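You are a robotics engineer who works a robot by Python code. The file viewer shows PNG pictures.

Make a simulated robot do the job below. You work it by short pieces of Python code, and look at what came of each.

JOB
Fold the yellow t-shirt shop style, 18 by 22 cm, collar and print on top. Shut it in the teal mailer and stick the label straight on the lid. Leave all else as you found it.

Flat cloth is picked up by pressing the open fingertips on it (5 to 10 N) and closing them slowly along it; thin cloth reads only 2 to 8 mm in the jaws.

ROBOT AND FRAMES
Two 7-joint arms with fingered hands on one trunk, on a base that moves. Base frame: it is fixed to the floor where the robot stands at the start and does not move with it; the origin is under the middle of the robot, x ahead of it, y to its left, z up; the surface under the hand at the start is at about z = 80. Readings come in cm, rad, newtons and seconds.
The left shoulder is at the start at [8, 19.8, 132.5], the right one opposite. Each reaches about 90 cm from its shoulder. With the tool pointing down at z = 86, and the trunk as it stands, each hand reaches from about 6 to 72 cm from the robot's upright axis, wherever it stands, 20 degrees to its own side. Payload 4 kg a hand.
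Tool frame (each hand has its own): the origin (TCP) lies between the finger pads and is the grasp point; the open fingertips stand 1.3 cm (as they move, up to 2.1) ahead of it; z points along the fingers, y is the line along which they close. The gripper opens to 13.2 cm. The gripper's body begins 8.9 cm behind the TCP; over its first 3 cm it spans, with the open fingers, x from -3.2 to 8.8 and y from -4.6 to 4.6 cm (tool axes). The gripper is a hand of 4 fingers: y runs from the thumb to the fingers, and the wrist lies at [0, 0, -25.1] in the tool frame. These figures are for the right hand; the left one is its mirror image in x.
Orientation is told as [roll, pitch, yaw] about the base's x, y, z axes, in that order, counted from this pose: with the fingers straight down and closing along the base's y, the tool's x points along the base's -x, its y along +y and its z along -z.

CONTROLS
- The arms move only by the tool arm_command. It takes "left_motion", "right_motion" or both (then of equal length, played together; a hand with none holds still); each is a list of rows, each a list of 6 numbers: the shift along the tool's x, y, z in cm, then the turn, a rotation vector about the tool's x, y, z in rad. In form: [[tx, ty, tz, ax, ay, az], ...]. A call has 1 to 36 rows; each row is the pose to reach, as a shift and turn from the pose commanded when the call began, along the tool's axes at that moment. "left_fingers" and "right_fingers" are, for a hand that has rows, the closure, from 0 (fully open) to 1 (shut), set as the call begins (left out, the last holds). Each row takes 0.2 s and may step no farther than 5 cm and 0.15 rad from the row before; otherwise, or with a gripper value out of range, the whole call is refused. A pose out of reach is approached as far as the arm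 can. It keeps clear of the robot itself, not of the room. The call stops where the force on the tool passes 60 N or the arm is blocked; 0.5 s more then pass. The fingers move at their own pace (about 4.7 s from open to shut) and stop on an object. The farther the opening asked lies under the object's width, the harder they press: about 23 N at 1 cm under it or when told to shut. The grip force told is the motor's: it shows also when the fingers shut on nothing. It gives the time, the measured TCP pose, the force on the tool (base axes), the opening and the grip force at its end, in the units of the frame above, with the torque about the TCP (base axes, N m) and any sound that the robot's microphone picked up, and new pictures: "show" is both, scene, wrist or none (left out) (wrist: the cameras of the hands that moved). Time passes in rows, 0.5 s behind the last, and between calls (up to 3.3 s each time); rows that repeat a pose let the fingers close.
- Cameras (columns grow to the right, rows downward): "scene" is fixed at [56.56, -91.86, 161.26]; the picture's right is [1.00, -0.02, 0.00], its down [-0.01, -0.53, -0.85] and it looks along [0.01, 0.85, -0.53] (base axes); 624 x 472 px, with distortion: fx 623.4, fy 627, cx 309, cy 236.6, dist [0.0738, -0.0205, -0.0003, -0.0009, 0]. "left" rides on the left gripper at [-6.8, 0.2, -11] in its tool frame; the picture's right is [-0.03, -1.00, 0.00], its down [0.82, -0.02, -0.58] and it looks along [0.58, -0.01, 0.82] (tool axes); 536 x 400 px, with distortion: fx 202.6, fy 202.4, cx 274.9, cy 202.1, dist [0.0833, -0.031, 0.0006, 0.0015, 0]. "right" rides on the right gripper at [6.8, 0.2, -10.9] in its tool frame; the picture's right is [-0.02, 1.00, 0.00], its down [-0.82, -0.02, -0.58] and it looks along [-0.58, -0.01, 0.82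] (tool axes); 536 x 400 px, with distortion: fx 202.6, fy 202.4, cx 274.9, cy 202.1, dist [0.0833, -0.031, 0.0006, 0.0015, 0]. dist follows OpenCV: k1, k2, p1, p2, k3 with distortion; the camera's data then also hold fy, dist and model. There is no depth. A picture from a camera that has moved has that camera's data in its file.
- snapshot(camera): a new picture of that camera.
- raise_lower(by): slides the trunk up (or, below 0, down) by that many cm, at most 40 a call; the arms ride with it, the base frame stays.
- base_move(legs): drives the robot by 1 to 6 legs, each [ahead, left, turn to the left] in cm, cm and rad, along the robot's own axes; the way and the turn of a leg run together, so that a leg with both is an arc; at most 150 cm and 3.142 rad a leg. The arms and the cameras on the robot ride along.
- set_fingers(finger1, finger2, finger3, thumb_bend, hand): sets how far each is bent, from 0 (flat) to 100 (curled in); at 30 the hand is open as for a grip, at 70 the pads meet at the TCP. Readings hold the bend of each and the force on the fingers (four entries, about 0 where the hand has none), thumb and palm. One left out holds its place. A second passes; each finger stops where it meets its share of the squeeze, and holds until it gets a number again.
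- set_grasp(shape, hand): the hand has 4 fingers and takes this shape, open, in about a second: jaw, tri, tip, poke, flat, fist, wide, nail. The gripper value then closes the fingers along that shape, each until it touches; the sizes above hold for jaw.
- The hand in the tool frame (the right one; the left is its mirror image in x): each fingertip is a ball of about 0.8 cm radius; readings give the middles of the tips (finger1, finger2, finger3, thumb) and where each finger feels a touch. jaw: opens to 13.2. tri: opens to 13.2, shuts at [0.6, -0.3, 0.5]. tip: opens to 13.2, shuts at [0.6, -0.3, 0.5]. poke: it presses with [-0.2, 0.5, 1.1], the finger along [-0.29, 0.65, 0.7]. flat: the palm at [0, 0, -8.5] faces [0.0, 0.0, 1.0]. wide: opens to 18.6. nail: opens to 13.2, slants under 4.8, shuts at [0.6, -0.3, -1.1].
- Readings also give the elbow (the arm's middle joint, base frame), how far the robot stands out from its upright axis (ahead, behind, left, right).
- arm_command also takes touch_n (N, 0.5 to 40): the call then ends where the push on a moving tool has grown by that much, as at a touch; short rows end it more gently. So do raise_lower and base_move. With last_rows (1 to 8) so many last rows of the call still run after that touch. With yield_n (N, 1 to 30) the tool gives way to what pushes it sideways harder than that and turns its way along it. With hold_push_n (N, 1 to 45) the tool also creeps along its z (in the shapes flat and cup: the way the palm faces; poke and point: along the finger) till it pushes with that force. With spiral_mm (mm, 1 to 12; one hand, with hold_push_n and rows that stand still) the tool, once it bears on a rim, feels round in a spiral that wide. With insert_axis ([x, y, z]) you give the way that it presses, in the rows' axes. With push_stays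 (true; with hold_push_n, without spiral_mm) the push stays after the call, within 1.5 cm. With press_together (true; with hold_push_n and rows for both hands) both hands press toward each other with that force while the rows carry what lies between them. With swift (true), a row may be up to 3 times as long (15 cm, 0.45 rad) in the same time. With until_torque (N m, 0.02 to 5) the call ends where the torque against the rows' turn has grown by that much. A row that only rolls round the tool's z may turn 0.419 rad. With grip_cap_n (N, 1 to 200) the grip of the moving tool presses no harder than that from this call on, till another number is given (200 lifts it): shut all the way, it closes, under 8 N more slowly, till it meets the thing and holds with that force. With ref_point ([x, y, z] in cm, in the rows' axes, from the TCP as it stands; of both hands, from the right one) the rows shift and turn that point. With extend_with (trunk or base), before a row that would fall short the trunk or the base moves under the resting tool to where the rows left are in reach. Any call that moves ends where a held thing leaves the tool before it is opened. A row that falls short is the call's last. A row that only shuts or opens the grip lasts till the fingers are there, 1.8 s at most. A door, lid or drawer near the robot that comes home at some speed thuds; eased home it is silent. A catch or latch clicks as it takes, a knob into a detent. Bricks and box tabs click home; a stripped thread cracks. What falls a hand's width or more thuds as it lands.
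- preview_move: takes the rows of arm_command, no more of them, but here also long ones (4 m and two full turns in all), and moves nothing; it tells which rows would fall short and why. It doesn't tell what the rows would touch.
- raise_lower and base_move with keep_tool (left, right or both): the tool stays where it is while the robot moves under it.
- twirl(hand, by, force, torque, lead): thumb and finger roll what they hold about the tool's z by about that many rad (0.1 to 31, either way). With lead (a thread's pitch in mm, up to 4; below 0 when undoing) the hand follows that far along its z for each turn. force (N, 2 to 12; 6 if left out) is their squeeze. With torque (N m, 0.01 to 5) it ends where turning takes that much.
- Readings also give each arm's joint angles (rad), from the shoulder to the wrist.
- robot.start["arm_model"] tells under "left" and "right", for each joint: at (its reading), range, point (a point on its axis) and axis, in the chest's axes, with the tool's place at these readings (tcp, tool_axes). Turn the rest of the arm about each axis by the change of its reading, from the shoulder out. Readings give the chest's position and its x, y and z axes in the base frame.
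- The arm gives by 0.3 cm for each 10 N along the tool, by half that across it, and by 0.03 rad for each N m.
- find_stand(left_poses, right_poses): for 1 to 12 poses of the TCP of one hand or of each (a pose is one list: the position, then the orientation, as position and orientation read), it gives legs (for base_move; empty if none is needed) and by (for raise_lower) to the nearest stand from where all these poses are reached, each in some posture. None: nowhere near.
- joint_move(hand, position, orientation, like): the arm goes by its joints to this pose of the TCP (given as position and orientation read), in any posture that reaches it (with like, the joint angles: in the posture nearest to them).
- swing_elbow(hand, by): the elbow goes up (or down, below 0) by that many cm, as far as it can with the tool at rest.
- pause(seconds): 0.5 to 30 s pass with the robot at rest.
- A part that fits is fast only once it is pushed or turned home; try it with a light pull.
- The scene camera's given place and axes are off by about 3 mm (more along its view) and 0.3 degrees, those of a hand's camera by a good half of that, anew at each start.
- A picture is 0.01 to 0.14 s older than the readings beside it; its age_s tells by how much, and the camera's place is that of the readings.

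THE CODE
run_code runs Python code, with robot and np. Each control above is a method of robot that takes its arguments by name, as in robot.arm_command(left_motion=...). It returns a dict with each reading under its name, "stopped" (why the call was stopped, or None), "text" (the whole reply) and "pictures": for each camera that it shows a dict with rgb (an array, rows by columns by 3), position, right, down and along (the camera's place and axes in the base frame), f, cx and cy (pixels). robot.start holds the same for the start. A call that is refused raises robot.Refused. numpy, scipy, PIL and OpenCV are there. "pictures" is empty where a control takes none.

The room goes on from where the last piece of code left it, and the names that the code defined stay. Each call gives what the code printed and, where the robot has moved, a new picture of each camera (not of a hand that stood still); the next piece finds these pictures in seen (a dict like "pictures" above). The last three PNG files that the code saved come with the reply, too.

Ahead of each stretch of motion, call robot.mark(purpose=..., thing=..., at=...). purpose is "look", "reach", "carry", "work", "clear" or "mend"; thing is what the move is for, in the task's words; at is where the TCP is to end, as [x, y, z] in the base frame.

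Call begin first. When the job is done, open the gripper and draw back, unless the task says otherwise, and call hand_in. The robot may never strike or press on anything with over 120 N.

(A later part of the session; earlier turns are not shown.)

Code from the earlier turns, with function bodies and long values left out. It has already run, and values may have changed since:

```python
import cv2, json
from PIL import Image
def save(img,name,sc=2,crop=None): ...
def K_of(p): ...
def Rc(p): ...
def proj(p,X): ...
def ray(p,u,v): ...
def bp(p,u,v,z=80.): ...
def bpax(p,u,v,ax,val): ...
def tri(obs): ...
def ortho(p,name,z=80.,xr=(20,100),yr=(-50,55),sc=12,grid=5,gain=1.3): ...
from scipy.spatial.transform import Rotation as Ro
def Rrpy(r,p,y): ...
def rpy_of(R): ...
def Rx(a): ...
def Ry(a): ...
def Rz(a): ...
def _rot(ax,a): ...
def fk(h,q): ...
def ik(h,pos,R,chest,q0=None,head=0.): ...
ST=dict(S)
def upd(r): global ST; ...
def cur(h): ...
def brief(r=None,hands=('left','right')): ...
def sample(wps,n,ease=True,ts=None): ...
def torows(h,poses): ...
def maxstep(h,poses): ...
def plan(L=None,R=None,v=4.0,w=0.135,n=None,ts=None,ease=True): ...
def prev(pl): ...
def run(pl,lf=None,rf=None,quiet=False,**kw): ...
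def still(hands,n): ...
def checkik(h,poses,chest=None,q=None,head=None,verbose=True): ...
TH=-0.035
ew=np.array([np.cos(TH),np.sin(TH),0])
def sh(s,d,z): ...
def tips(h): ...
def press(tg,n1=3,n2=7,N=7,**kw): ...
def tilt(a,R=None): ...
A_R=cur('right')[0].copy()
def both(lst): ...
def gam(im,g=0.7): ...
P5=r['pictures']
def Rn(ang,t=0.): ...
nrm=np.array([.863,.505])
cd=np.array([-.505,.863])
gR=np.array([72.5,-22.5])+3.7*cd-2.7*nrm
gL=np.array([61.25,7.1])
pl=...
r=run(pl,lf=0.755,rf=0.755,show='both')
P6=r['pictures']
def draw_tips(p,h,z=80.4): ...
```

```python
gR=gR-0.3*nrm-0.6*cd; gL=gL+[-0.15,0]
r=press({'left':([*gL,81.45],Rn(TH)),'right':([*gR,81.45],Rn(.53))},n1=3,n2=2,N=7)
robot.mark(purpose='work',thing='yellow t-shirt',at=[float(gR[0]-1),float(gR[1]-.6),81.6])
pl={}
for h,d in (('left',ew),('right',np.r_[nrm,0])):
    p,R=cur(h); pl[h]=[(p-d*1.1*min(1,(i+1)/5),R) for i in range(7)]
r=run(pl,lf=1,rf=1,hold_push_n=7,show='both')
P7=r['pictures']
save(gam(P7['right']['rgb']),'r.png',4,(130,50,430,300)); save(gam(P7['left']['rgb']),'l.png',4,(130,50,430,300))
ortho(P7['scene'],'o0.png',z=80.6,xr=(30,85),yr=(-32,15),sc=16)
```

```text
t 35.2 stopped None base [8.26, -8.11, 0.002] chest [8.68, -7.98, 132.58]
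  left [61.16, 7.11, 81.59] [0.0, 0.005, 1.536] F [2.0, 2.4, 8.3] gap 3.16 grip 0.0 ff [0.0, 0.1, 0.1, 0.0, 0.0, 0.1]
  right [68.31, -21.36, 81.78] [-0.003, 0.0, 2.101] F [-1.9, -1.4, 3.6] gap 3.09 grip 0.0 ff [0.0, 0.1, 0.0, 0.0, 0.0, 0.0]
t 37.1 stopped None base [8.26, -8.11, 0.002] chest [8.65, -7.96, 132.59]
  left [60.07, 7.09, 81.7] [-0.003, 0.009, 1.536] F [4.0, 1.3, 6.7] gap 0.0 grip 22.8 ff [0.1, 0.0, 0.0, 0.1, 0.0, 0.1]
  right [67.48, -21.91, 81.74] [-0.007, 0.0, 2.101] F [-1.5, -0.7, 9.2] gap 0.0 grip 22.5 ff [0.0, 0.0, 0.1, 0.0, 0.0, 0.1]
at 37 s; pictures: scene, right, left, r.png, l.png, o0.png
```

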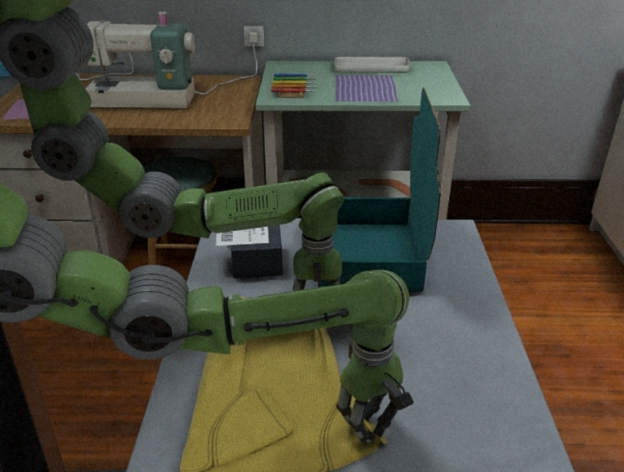

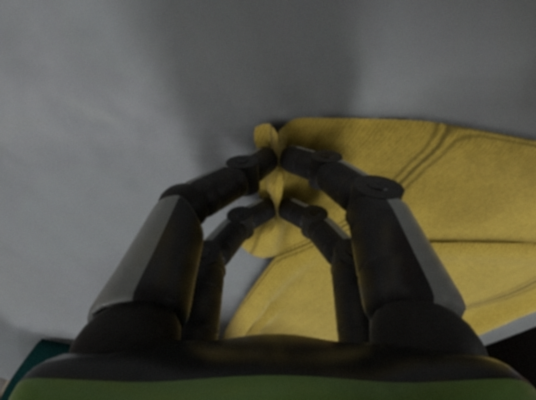

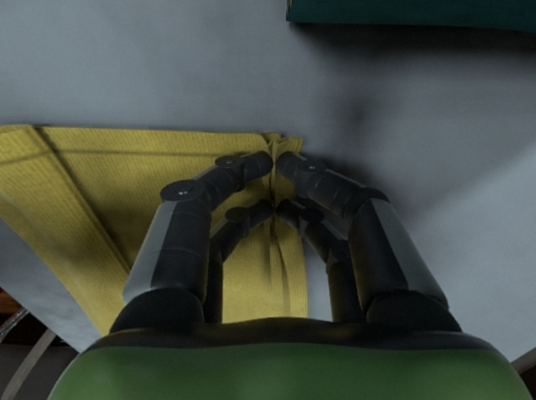

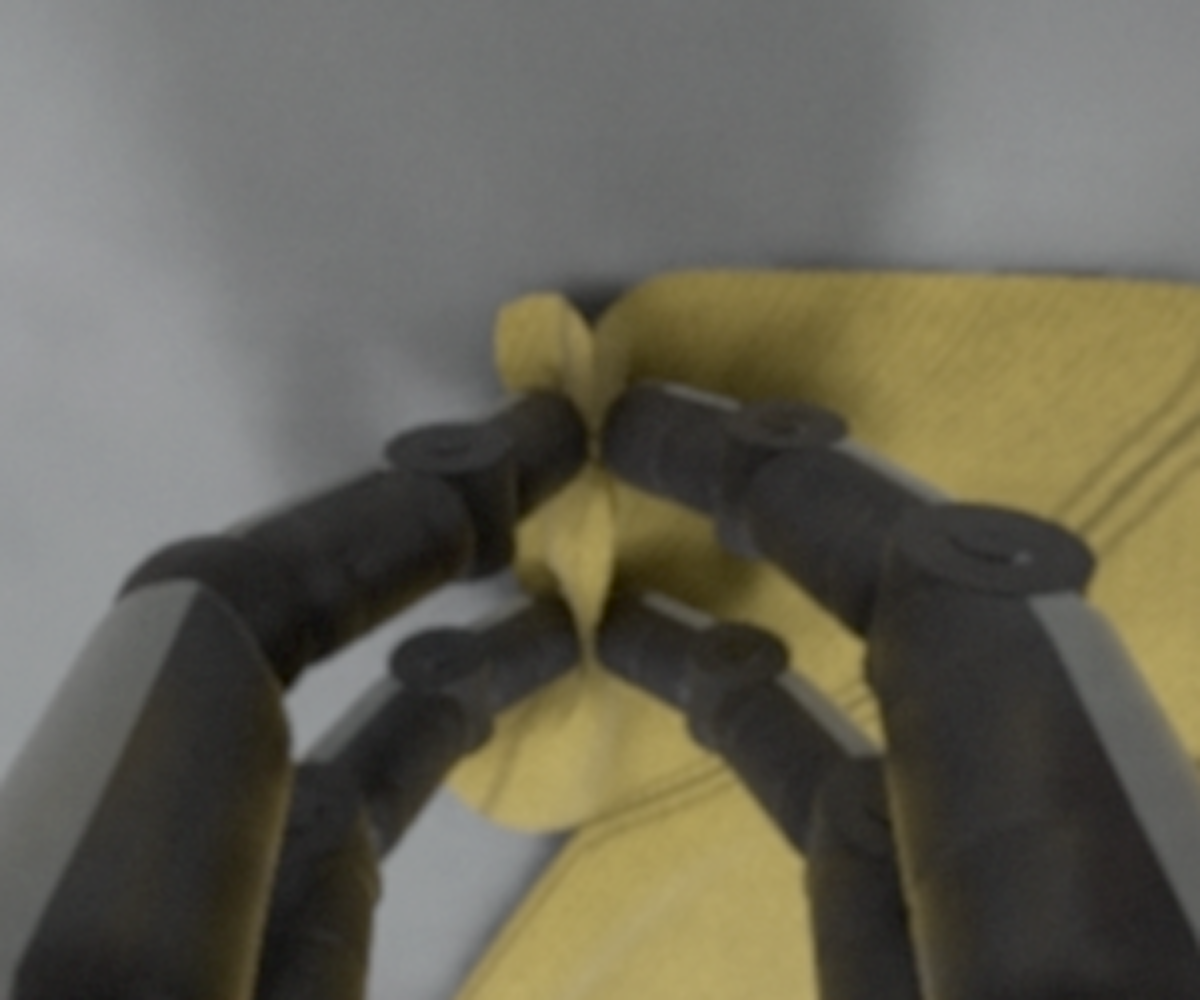

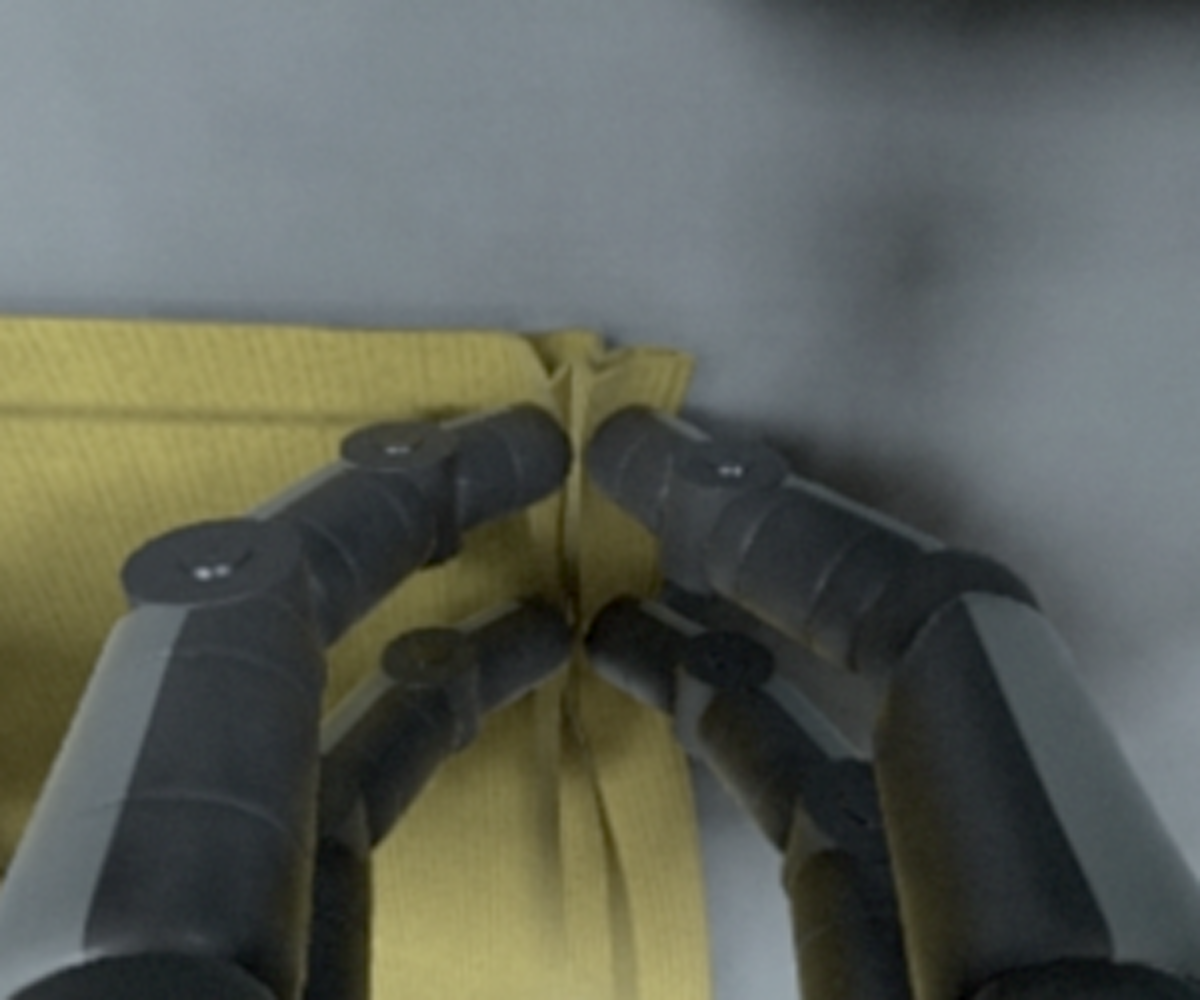

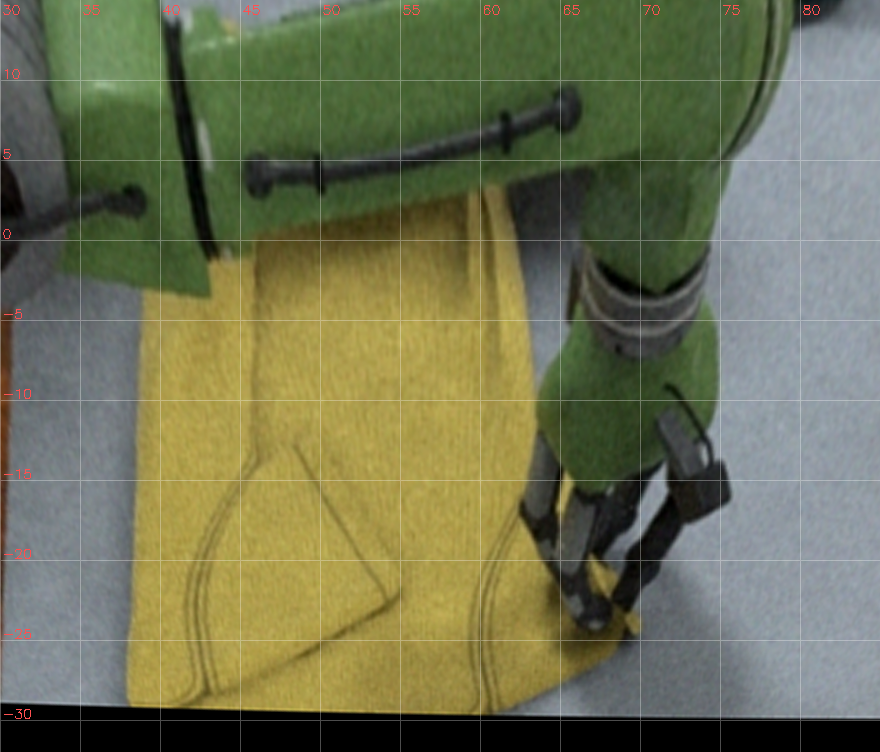

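```python
robot.mark(purpose='work',thing='yellow t-shirt',at=[46.2,-21.0,83.5])
pl=plan(L=[([59.2,7.1,83.3],Rn(TH,.1)),([57.3,7.2,84.2],Rn(TH,.28)),([55.6,7.25,83.8],Rn(TH,.45)),([54.4,7.3,82.9],Rn(TH,.55))],
        R=[([63.3,-21.7,87],Rn(.33,.1)),([56.3,-21.5,90.5],Rn(-.03,.28)),([50,-21.2,87.5],Rn(-.38,.42)),([46.2,-21.0,83.5],Rn(-.6,.5))],n=20,ts=[0,1,2,3,4])
prev(pl)
r=run(pl,show='both')
P8=r['pictures']
save(gam(P8['left']['rgb']),'l.png',4,(130,50,430,330))
ortho(P8['right'],'o2.png',z=81,xr=(30,70),yr=(-38,0),sc=20)
ortho(P8['scene'],'o0.png',z=81,xr=(30,70),yr=(-32,15),sc=20)
```

```text
20 rows: every row is in reach
left fingertips at the last pose, as now bent (base frame): [[53.6, 9.2, 81.4], [53.6, 5.6, 81.4], [55.0, 5.5, 82.2], [55.0, 9.1, 82.2]]
right fingertips at the last pose, as now bent (base frame): [[44.6, -22.2, 82.2], [46.8, -19.3, 82.3], [47.8, -20.0, 82.9], [45.7, -22.9, 82.9]]
t 41.7 stopped None base [8.26, -8.11, 0.002] chest [8.58, -7.97, 132.58]
  left [54.24, 7.36, 82.44] [-0.546, -0.007, 1.539] F [2.7, -1.7, -0.1] gap 0.0 grip 23.2 ff [0.0, 0.1, 0.0, 0.0, 0.0, 0.1]
  right [46.04, -21.01, 83.22] [-0.497, 0.005, 0.972] F [-0.6, -1.2, 1.9] gap 0.0 grip 23.1 ff [0.0, 0.0, 0.1, 0.1, 0.0, 0.0]
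at 42 s; pictures: scene, right, left, l.png, o2.png, o0.png
```

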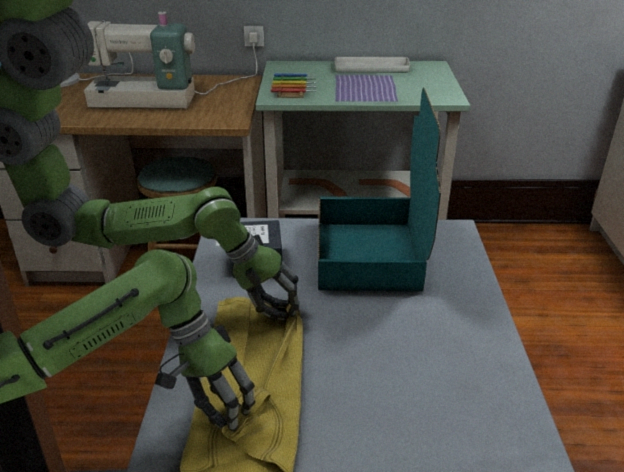

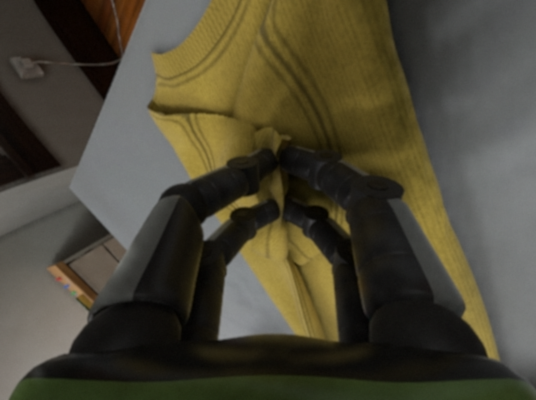

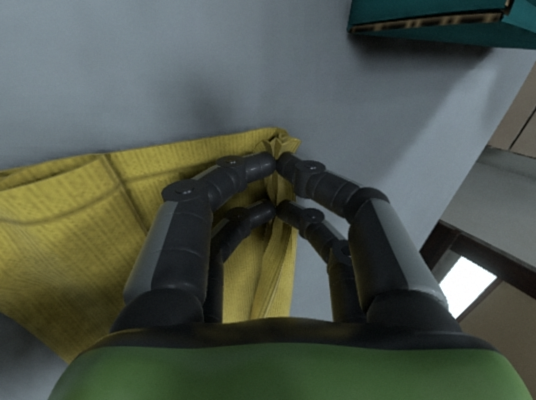

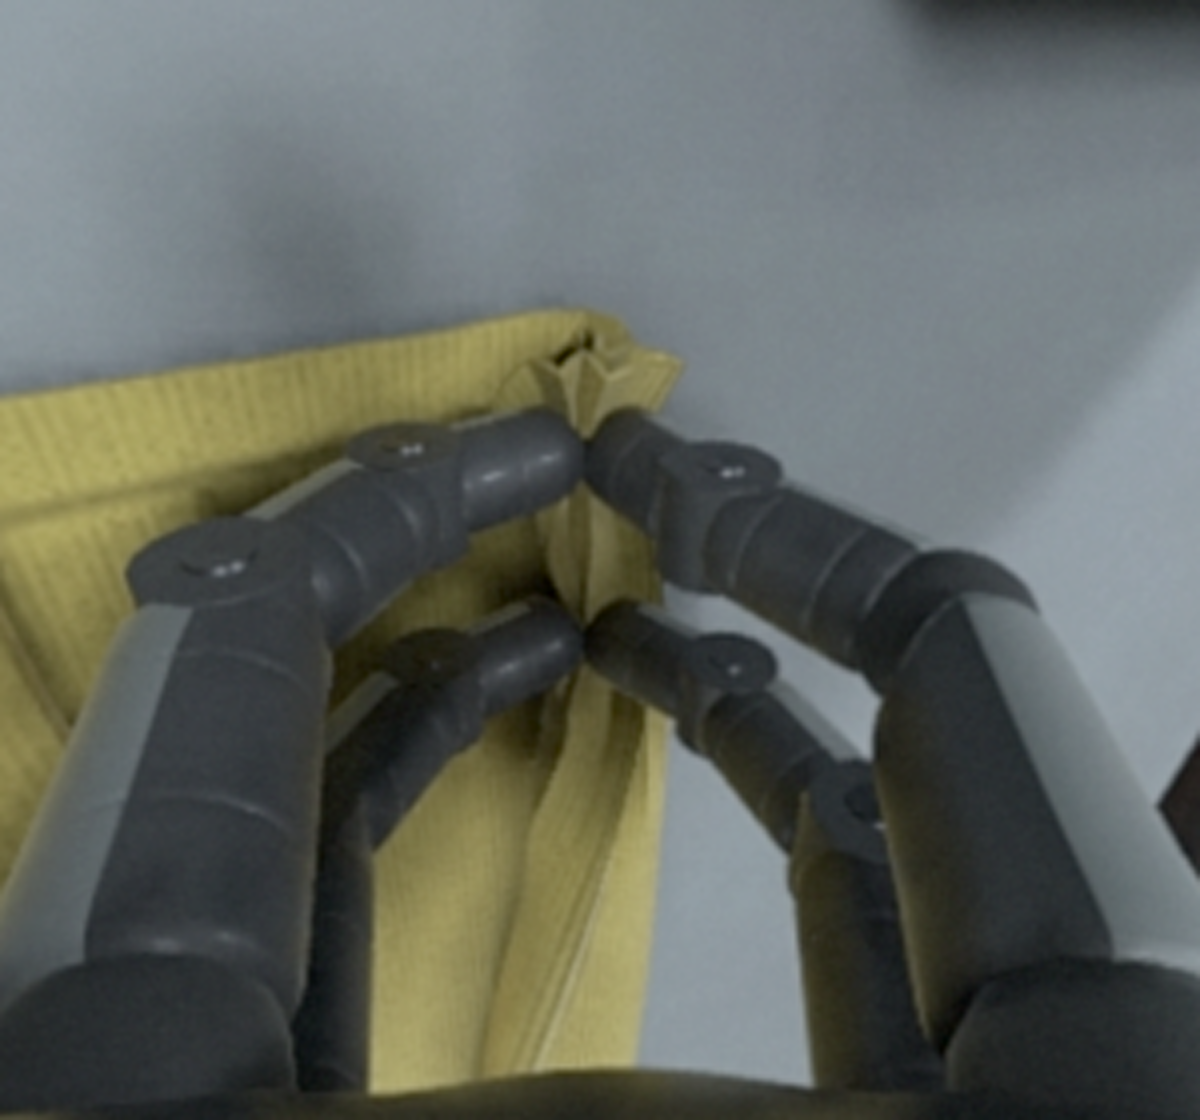

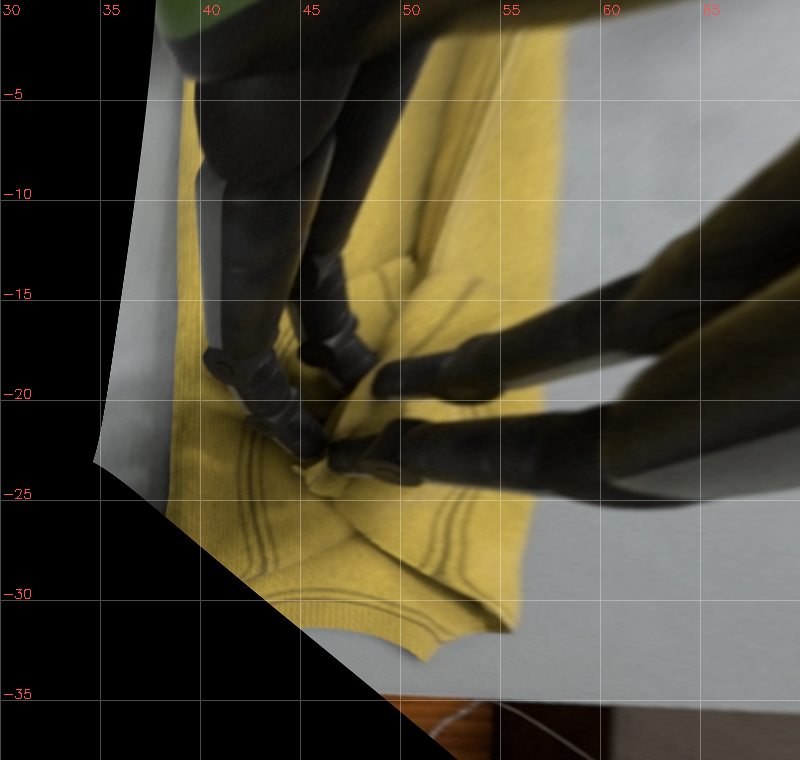

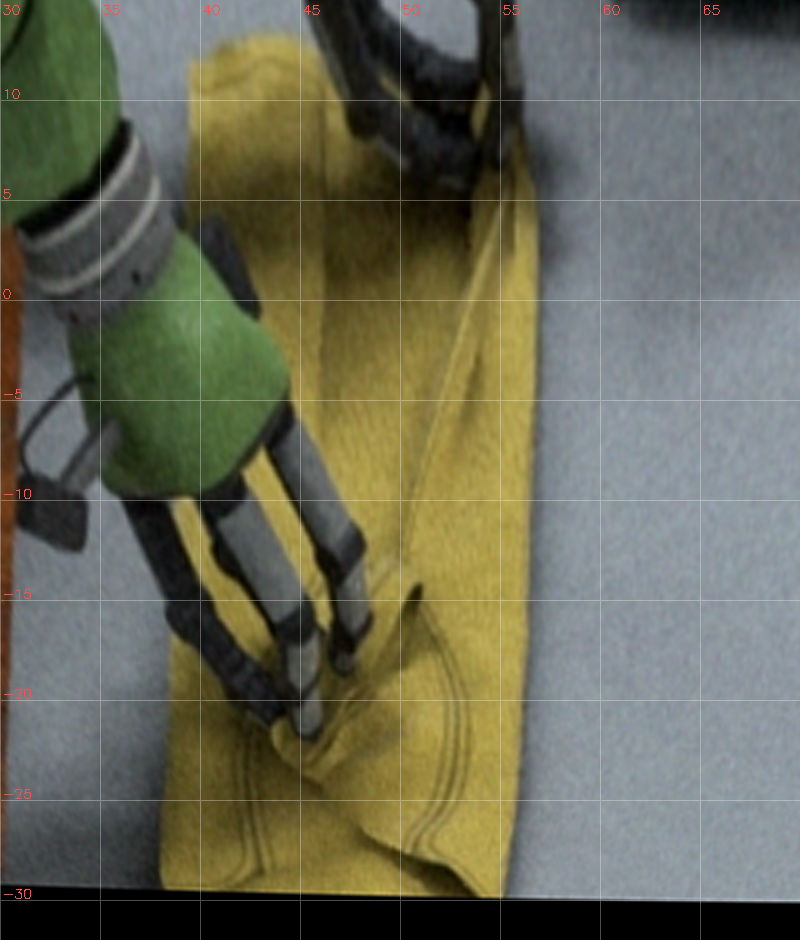

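```python
robot.mark(purpose='clear',thing='yellow t-shirt',at=[42.,-17.,92.])
pl=plan(L=[([52.8,7.4,82.8],Rn(TH,.38)),([49.8,7.4,82.7],Rn(TH,.15)),([49.2,7.4,85],Rn(TH,.12)),([50,7.4,91],Rn(TH,.12))],
        R=[([44.8,-20.2,83.5],Rn(-.6,.38)),([42.6,-18.7,83.7],Rn(-.6,.2)),([42,-18.2,86],Rn(-.55,.2)),([42,-17,92],Rn(-.3,.25))],n=16,ts=[0,5,10,12.5,16],ease=False)
prev(pl)
r=run(pl,lf=0.75,rf=0.75,show='both')
P9=r['pictures']
ortho(P9['left'],'o1.png',z=81,xr=(30,70),yr=(-32,15),sc=20)
ortho(P9['right'],'o2.png',z=81,xr=(30,70),yr=(-38,10),sc=20)
ortho(P9['scene'],'o0.png',z=81,xr=(30,70),yr=(-32,15),sc=20)
```

```text
16 rows: every row is in reach
left fingertips at the last pose, as now bent (base frame): [[49.2, 9.2, 90.4], [49.1, 5.6, 90.4], [50.6, 5.6, 90.4], [50.6, 9.2, 90.5]]
right fingertips at the last pose, as now bent (base frame): [[40.7, -18.4, 91.1], [41.9, -15.0, 91.1], [43.0, -15.4, 91.5], [42.1, -18.8, 91.5]]
t 45.7 stopped None base [8.26, -8.11, 0.002] chest [8.61, -7.97, 132.58]
  left [50.03, 7.39, 91.02] [-0.119, 0.005, 1.538] F [3.0, -0.1, -0.6] gap 3.2 grip 0.2 ff [0.1, 0.1, 0.0, 0.0, 0.0, 0.0]
  right [42.02, -16.95, 92.04] [-0.255, 0.004, 1.269] F [-0.6, -2.4, 1.3] gap 3.33 grip 0.1 ff [0.1, 0.0, 0.0, 0.0, 0.0, 0.0]
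at 46 s; pictures: scene, right, left, o1.png, o2.png, o0.png
```

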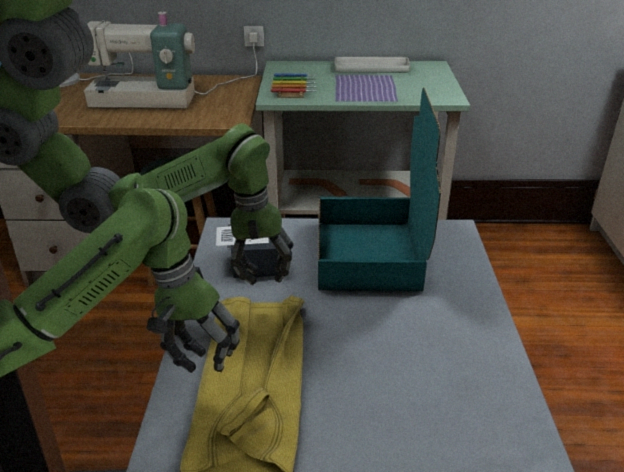

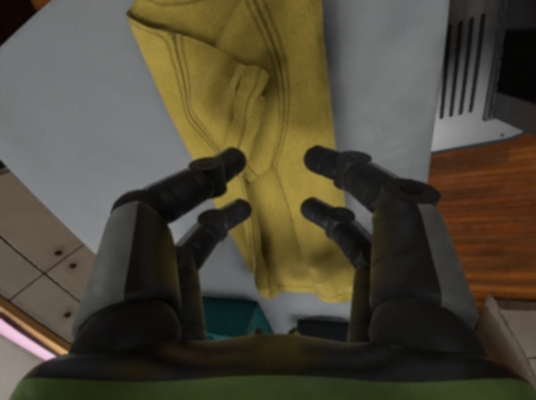

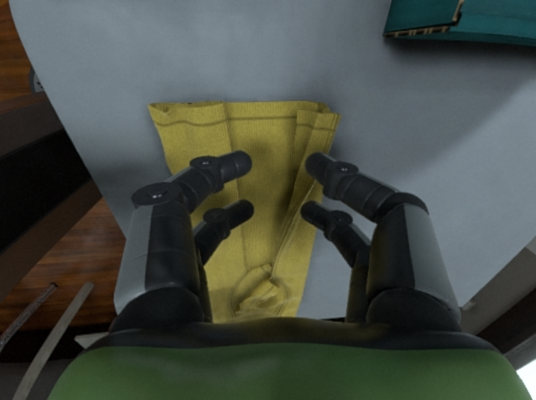

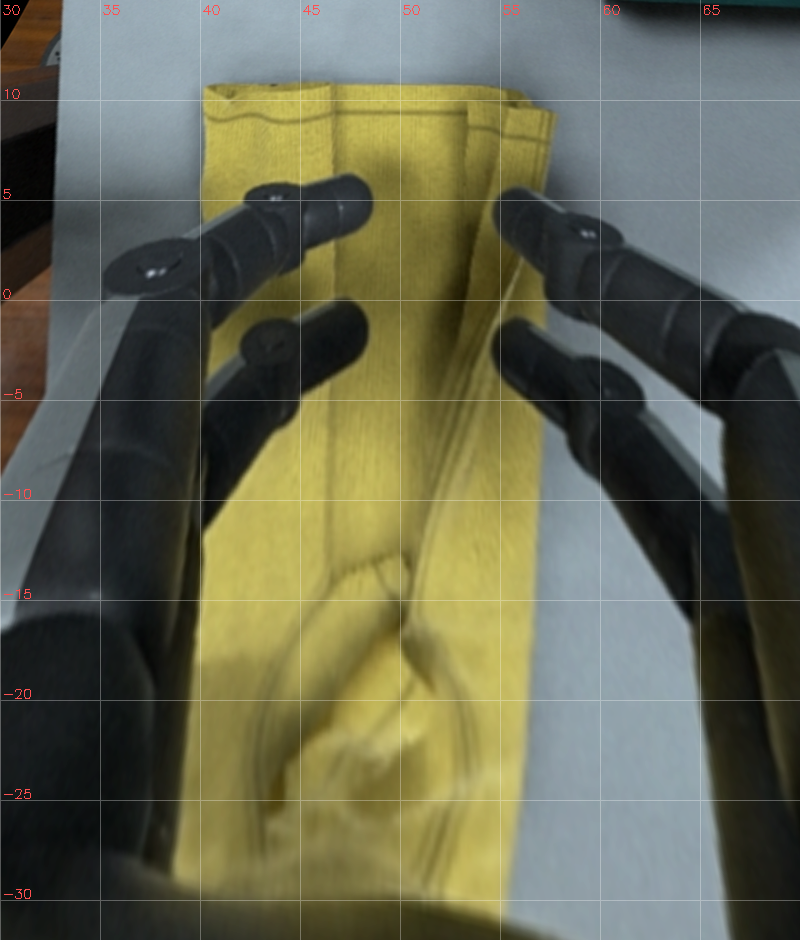

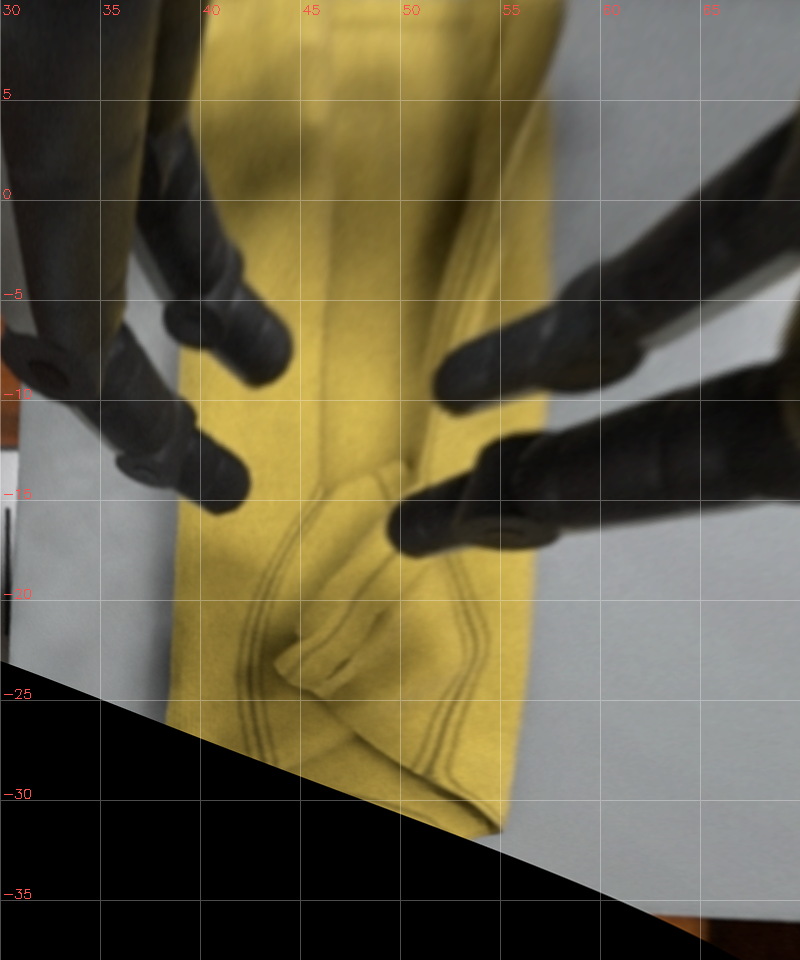

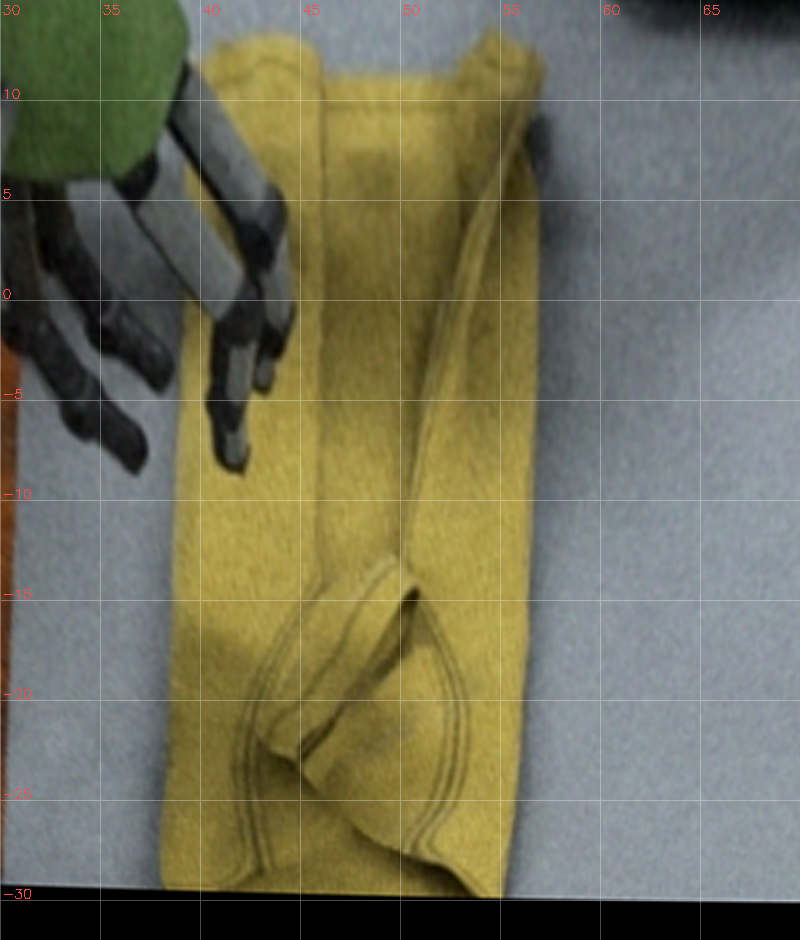

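```python
brief()
def avgsnap(cam,n=6):
    ps=[robot.snapshot(camera=cam)['pictures'][cam] for i in range(n)]
    p=dict(ps[-1]); p['rgb']=np.clip(np.mean([q['rgb'].astype(float) for q in ps],0),0,255).astype('u1'); return p
def zoom(p,name,crop,sc,g=.75,step=10):
    x0,y0,x1,y1=crop
    im=cv2.resize(gam(p['rgb'],g)[y0:y1,x0:x1],None,fx=sc,fy=sc,interpolation=cv2.INTER_CUBIC)
    for u in range(int(np.ceil(x0/step))*step,x1,step):
        c=int((u-x0+.5)*sc); cv2.line(im,(c,0),(c,8),(255,0,0),1); cv2.putText(im,str(u),(c-12,22),0,.4,(255,0,0),1)
    for v in range(int(np.ceil(y0/step))*step,y1,step):
        c=int((v-y0+.5)*sc); cv2.line(im,(0,c),(8,c),(255,0,0),1); cv2.putText(im,str(v),(10,c+4),0,.4,(255,0,0),1)
    Image.fromarray(im).save(name)
    return lambda a,b:(p,x0+a/sc-.5,y0+b/sc-.5)
Qs,Ql,Qr=avgsnap('scene'),avgsnap('left'),avgsnap('right')
zs=zoom(Qs,'s.png',(170,285,320,472),6); zl=zoom(Ql,'l.png',(135,85,355,325),5); zr=zoom(Qr,'r.png',(120,0,370,310),4)
```

```text
t 45.7 stopped None base [8.26, -8.11, 0.002] chest [8.61, -7.97, 132.58]
  left [50.03, 7.39, 91.02] [-0.119, 0.005, 1.538] F [3.0, -0.1, -0.6] gap 3.2 grip 0.2 ff [0.1, 0.1, 0.0, 0.0, 0.0, 0.0]
  right [42.02, -16.95, 92.04] [-0.255, 0.004, 1.269] F [-0.6, -2.4, 1.3] gap 3.33 grip 0.1 ff [0.1, 0.0, 0.0, 0.0, 0.0, 0.0]
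at 46 s; pictures: s.png, l.png, r.png
```

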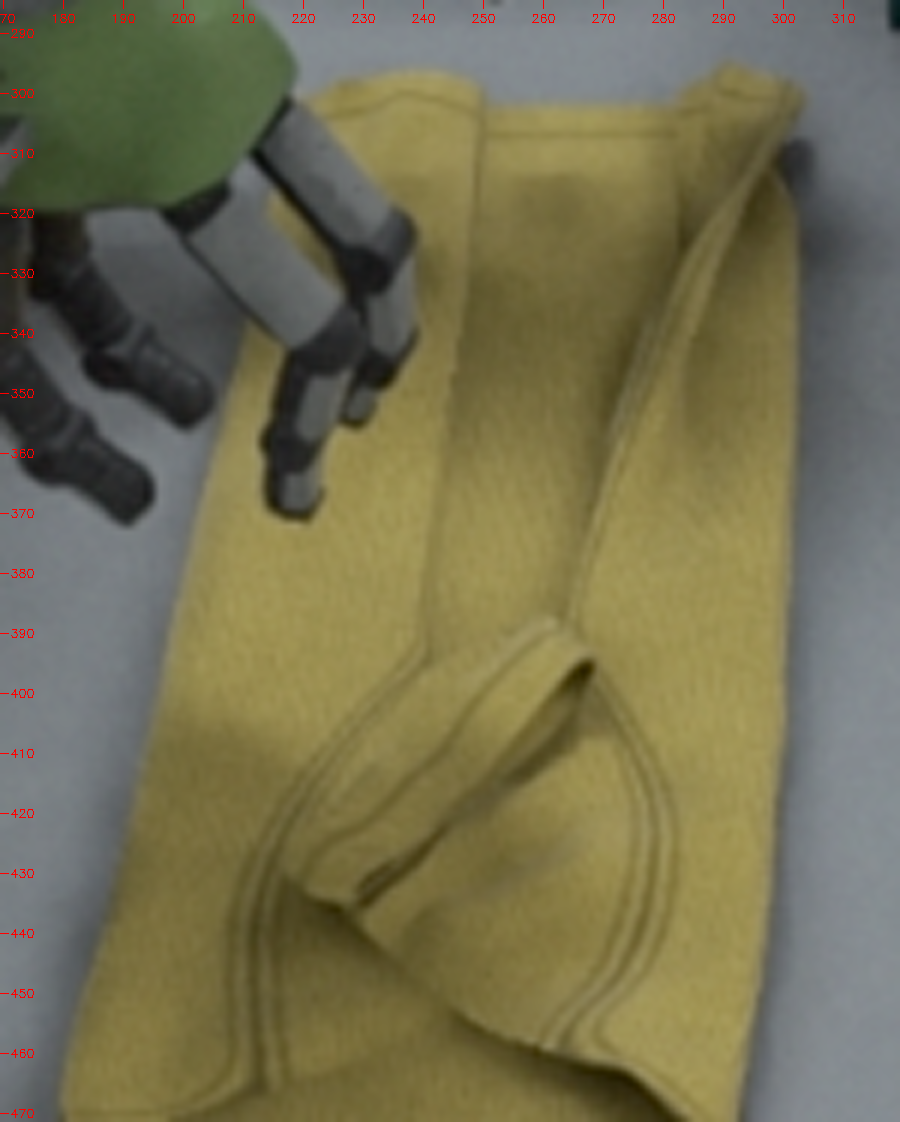

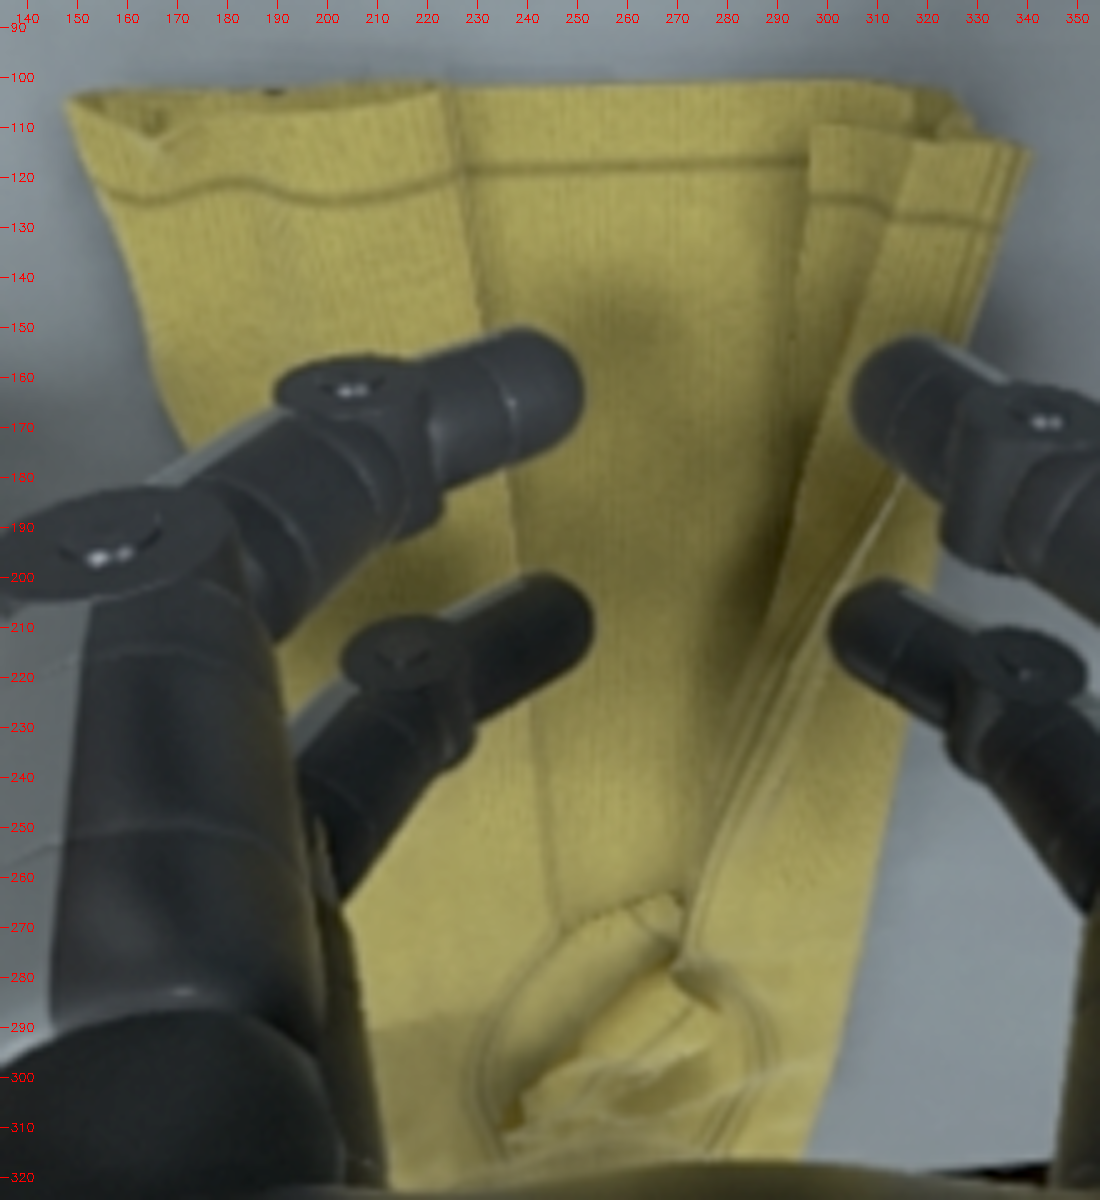

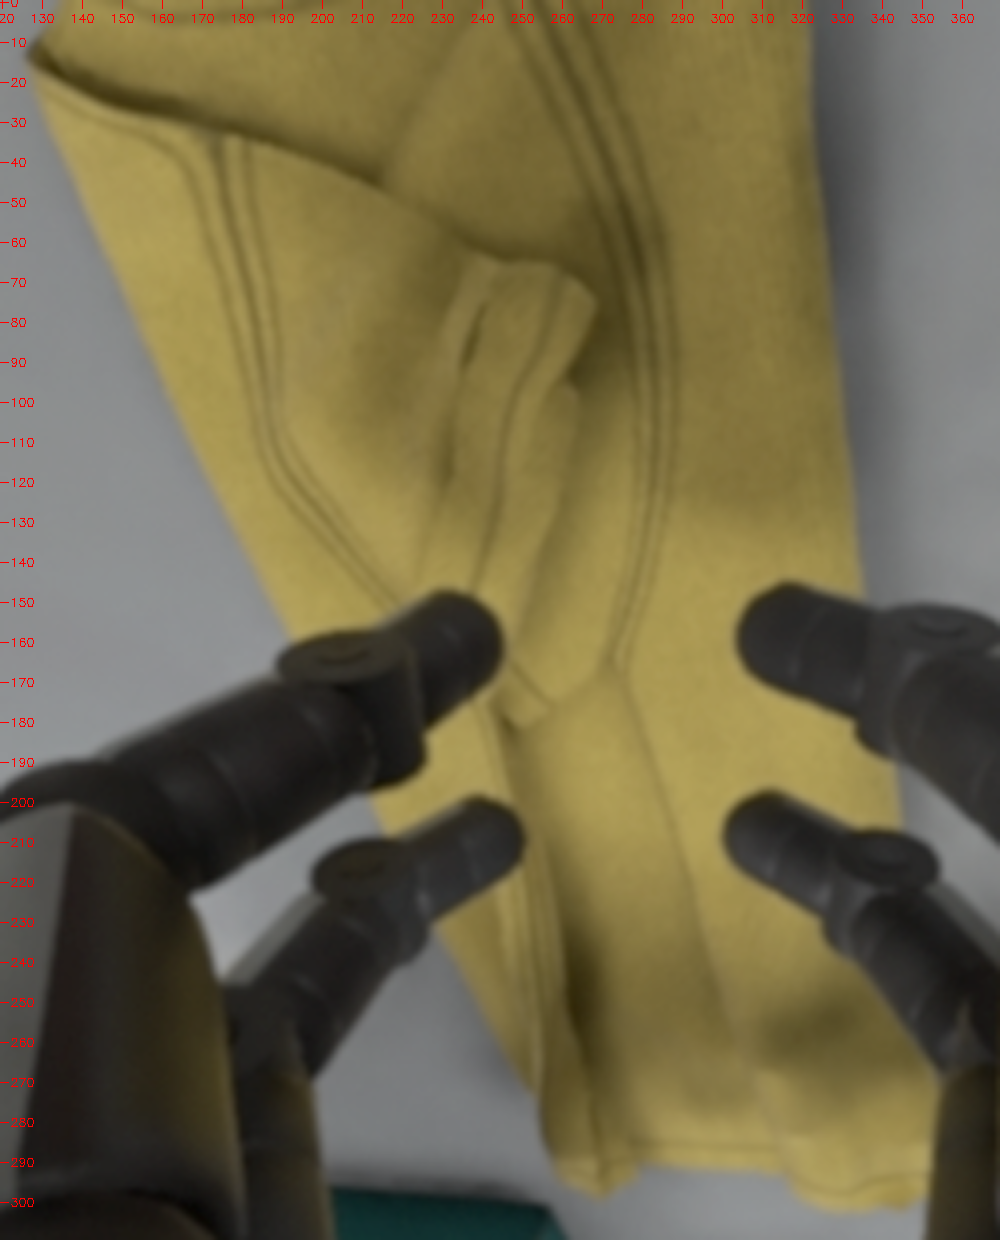

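```python
T=dict(hemtip=[zs(806,90),zl(1033,149)],hemapex=[zs(728,64),zl(915,141)],hemfold=[zs(678,100),zl(810,124)],flap1=[zs(482,86),zl(442,90)],
 hemmid=[zs(560,104),zl(600,85)],cufftip=[zs(283,876),zr(597,300)],cuffc=[zs(350,905),zr(497,259)],cuffl=[zs(593,660),zl(722,1008)],pit1=[zs(424,650),zl(565,930)],pit1r=[zs(424,650),zr(615,665)],seam=[zs(548,1048),zr(225,138)])
for k,o in T.items(): 
    X,e=tri(o); print(k,X,np.round(e,2))
```

```text
hemtip [57.19  9.78 82.64] [0.06 0.06]
hemapex [54.62 10.2  83.5 ] [0.02 0.02]
hemfold [52.99 10.21 82.01] [0.13 0.13]
flap1 [46.39 10.94 82.08] [0.28 0.28]
hemmid [49.07 10.83 81.4 ] [0.3 0.3]
cufftip [ 43.15 -23.17  82.45] [0.06 0.06]
cuffc [ 44.99 -24.47  82.75] [0.01 0.01]
cuffl [ 51.25 -16.24  82.92] [0.24 0.24]
pit1 [ 46.31 -13.98  81.04] [0.31 0.31]
pit1r [ 46.02 -14.62  81.62] [0.1 0.1]
seam [ 50.36 -28.41  82.04] [0.03 0.03]
at 46 s; pictures: none, as the robot has not moved
```

```python
def Rh(pitch=0.,lean=0.,yaw=np.pi+TH):
    """closing along y; pitch>0: fingers point to +x; lean>0: fingers point to +y"""
    return Rx(lean)@Ry(-pitch)@Rrpy(0,0,yaw)
def segd(a,b,c,d):
    t=np.linspace(0,1,15)[:,None]; A=a+(b-a)*t; B=c+(d-c)*t
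    return np.min(np.linalg.norm(A[:,None]-B[None],axis=2))
def caps(h,q,chest,head=0.):
    p,R,pts=fk(h,q); H=Rz(head); pts=pts@H.T+chest; p=H@p+chest; R=H@R; s=1 if h=='right' else -1
    T=lambda x,y,z:p+R@np.array([s*x,y,z])
    return [(pts[2],pts[3],6.),(pts[3],pts[4],6.),(pts[4],pts[5],4.5),(pts[5],pts[6],4.8),(pts[6],T(0,0,-11),4.),(T(0,0,-13),T(8,0,-12),2.),(T(-4,0,-16),T(-4,0,-13),2.),(T(0,4,-8),T(0,0,0),2.8),(T(0,-4,-8),T(0,0,0),2.8)]
def clear(pl,chest=None,q0=None):
    chest=np.array(ST['chest position'] if chest is None else chest,float); Q={}
    for h in pl: Q[h],e=checkik(h,pl[h],chest,None if q0 is None else q0[h])
    print('clear',np.round([min(segd(a,b,c,d)-r1-r2 for a,b,r1 in caps('left',ql,chest) for c,d,r2 in caps('right',qr,chest)) for ql,qr in zip(Q['left'],Q['right'])],1))
    return Q
hL=np.array([42.9,7.3]); hR=np.array([53.6,6.8])
appL=[([44,9,90.5],Rh(.25,0,2.5)),([*hL,85.2],Rh(.2))]; appR=[([52,-6,91.5],Rh(.0,0,2.3)),([*hR,85.2],Rh(-.1))]
foldL=[([42.6,1,87.5],Rh(.25,-.03)),([42.2,-10.5,95.5],Rh(.35,-.08)),([41.6,-21,90.5],Rh(.3,-.1)),([41.2,-26.8,84.3],Rh(.25,-.1))]
foldR=[([53.3,.5,87.5],Rh(-.07,.15)),([52.9,-11,95.5],Rh(0,.38)),([52.3,-21.5,90.5],Rh(-.03,.55)),([51.9,-27.3,84.3],Rh(-.05,.55))]
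pl=plan(L=appL+[([*hL,81.9],Rh(.2))]+foldL,R=appR+[([*hR,81.9],Rh(-.1))]+foldR,n=30,ts=[0,2,4,5,6,8,10,11],ease=False)
Q=clear(pl); prev(pl)
```

```text
left err [0. 0. 0. 0. 0. 0. 0. 0. 0. 0. 0. 0. 0. 0. 0. 0. 0. 0. 0. 0. 0. 0. 0. 0.
 0. 0. 0. 0. 0. 0.] qend [-1.1   0.08  0.28  1.56  2.23  2.12  1.87]
right err [0. 0. 0. 0. 0. 0. 0. 0. 0. 0. 0. 0. 0. 0. 0. 0. 0. 0. 0. 0. 0. 0. 0. 0.
 0. 0. 0. 0. 0. 0.] qend [ 0.34 -0.35  1.06  0.95  2.76  2.39 -2.68]
clear [11.4  9.8  8.7  8.   7.4  6.4  4.7  3.2  2.6  2.6  2.7  2.7  2.7  2.7
  3.   3.3  3.7  4.   4.4  4.6  4.3  4.   3.7  3.4  2.8  2.2  1.4  0.4
 -0.6 -1.6]
30 rows: every row is in reach
left fingertips at the last pose, as now bent (base frame): [[39.4, -29.3, 83.4], [42.9, -29.3, 84.3], [43.1, -24.3, 83.8], [39.6, -24.4, 82.9]]
right fingertips at the last pose, as now bent (base frame): [[53.6, -29.1, 82.3], [50.0, -29.2, 82.6], [50.2, -24.9, 85.2], [53.9, -24.9, 84.9]]
at 46 s; pictures: scene
```

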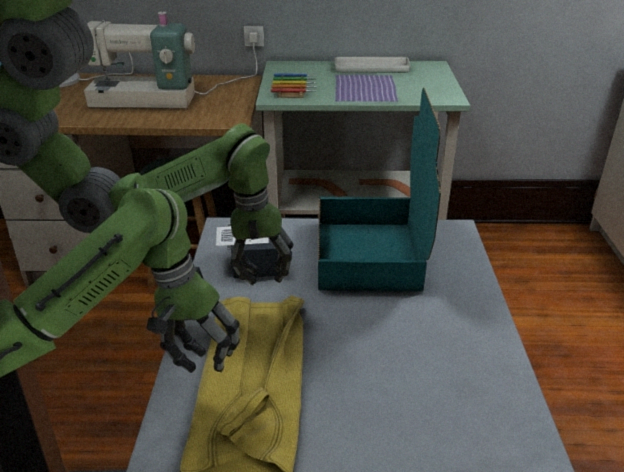

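```python
appL=[([44,9,90.5],Rh(.2,0,2.5)),([*hL,85.2],Rh(.14))]; appR=[([52,-6,91.5],Rh(.0,0,2.3)),([*hR,85.2],Rh(-.1))]
foldL=[([42.6,1,87.5],Rh(.22,-.05)),([42.2,-10.5,95.5],Rh(.3,-.12)),([41.6,-21,90.5],Rh(.2,-.22)),([41.2,-26.8,84.3],Rh(.1,-.27))]
foldR=[([53.3,.5,87.5],Rh(-.07,.15)),([52.9,-11,95.5],Rh(0,.38)),([52.3,-21.5,90.5],Rh(-.03,.55)),([51.9,-27.3,84.3],Rh(-.05,.6))]
pl=plan(L=appL+[([*hL,81.9],Rh(.14))]+foldL,R=appR+[([*hR,81.9],Rh(-.1))]+foldR,n=30,ts=[0,2,4,5,6,8,10,11],ease=False)
Q=clear(pl); prev(pl)
robot.mark(purpose='reach',thing='yellow t-shirt',at=[float(hR[0]),float(hR[1]),81.9])
pl=plan(L=appL,R=appR,ts=[0,1.1,2]); prev(pl)
r=run(pl,lf=0.71,rf=0.71,show='both')
P10=r['pictures']
Image.fromarray(draw_tips(P10['left'],'left',81)[50:850,200:1150]).save('l.png'); Image.fromarray(draw_tips(P10['right'],'right',81)[50:850,200:1150]).save('r.png')
```

```text
left err [0. 0. 0. 0. 0. 0. 0. 0. 0. 0. 0. 0. 0. 0. 0. 0. 0. 0. 0. 0. 0. 0. 0. 0.
 0. 0. 0. 0. 0. 0.] qend [-0.96  0.06  0.22  1.66  2.53  2.04  1.84]
right err [0. 0. 0. 0. 0. 0. 0. 0. 0. 0. 0. 0. 0. 0. 0. 0. 0. 0. 0. 0. 0. 0. 0. 0.
 0. 0. 0. 0. 0. 0.] qend [ 0.36 -0.32  1.04  0.93  2.79  2.4  -2.71]
clear [11.4  9.8  8.6  7.8  7.1  6.   4.2  2.6  1.8  1.8  1.9  1.9  1.9  2.
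  2.4  3.   3.4  3.8  4.2  4.7  4.6  4.3  4.1  3.9  3.9  3.8  3.8  3.5
  3.1  2.8]
30 rows: every row is in reach
left fingertips at the last pose, as now bent (base frame): [[39.3, -29.3, 84.1], [42.9, -29.3, 84.5], [43.0, -24.5, 83.2], [39.5, -24.6, 82.7]]
right fingertips at the last pose, as now bent (base frame): [[53.6, -29.0, 82.2], [50.0, -29.1, 82.5], [50.2, -24.9, 85.3], [53.9, -24.9, 85.1]]
17 rows: every row is in reach
left fingertips at the last pose, as now bent (base frame): [[41.1, 4.9, 84.4], [44.6, 4.8, 84.9], [44.8, 9.8, 84.9], [41.3, 9.8, 84.3]]
right fingertips at the last pose, as now bent (base frame): [[55.2, 4.3, 84.4], [51.7, 4.4, 84.8], [51.8, 9.4, 84.8], [55.5, 9.3, 84.4]]
t 49.4 stopped None base [8.26, -8.11, 0.002] chest [8.69, -7.84, 131.93]
  left [42.86, 7.41, 85.18] [-0.007, 0.143, 3.107] F [3.1, 1.8, -1.9] gap 3.84 grip 0.1 ff [0.1, 0.0, 0.0, 0.0, 0.1, 0.1]
  right [53.58, 6.88, 85.13] [0.007, -0.105, 3.107] F [-1.5, -3.0, 3.0] gap 3.77 grip 0.0 ff [0.0, 0.0, 0.0, 0.0, 0.0, 0.0]
at 49 s; pictures: scene, right, left, l.png, r.png
```

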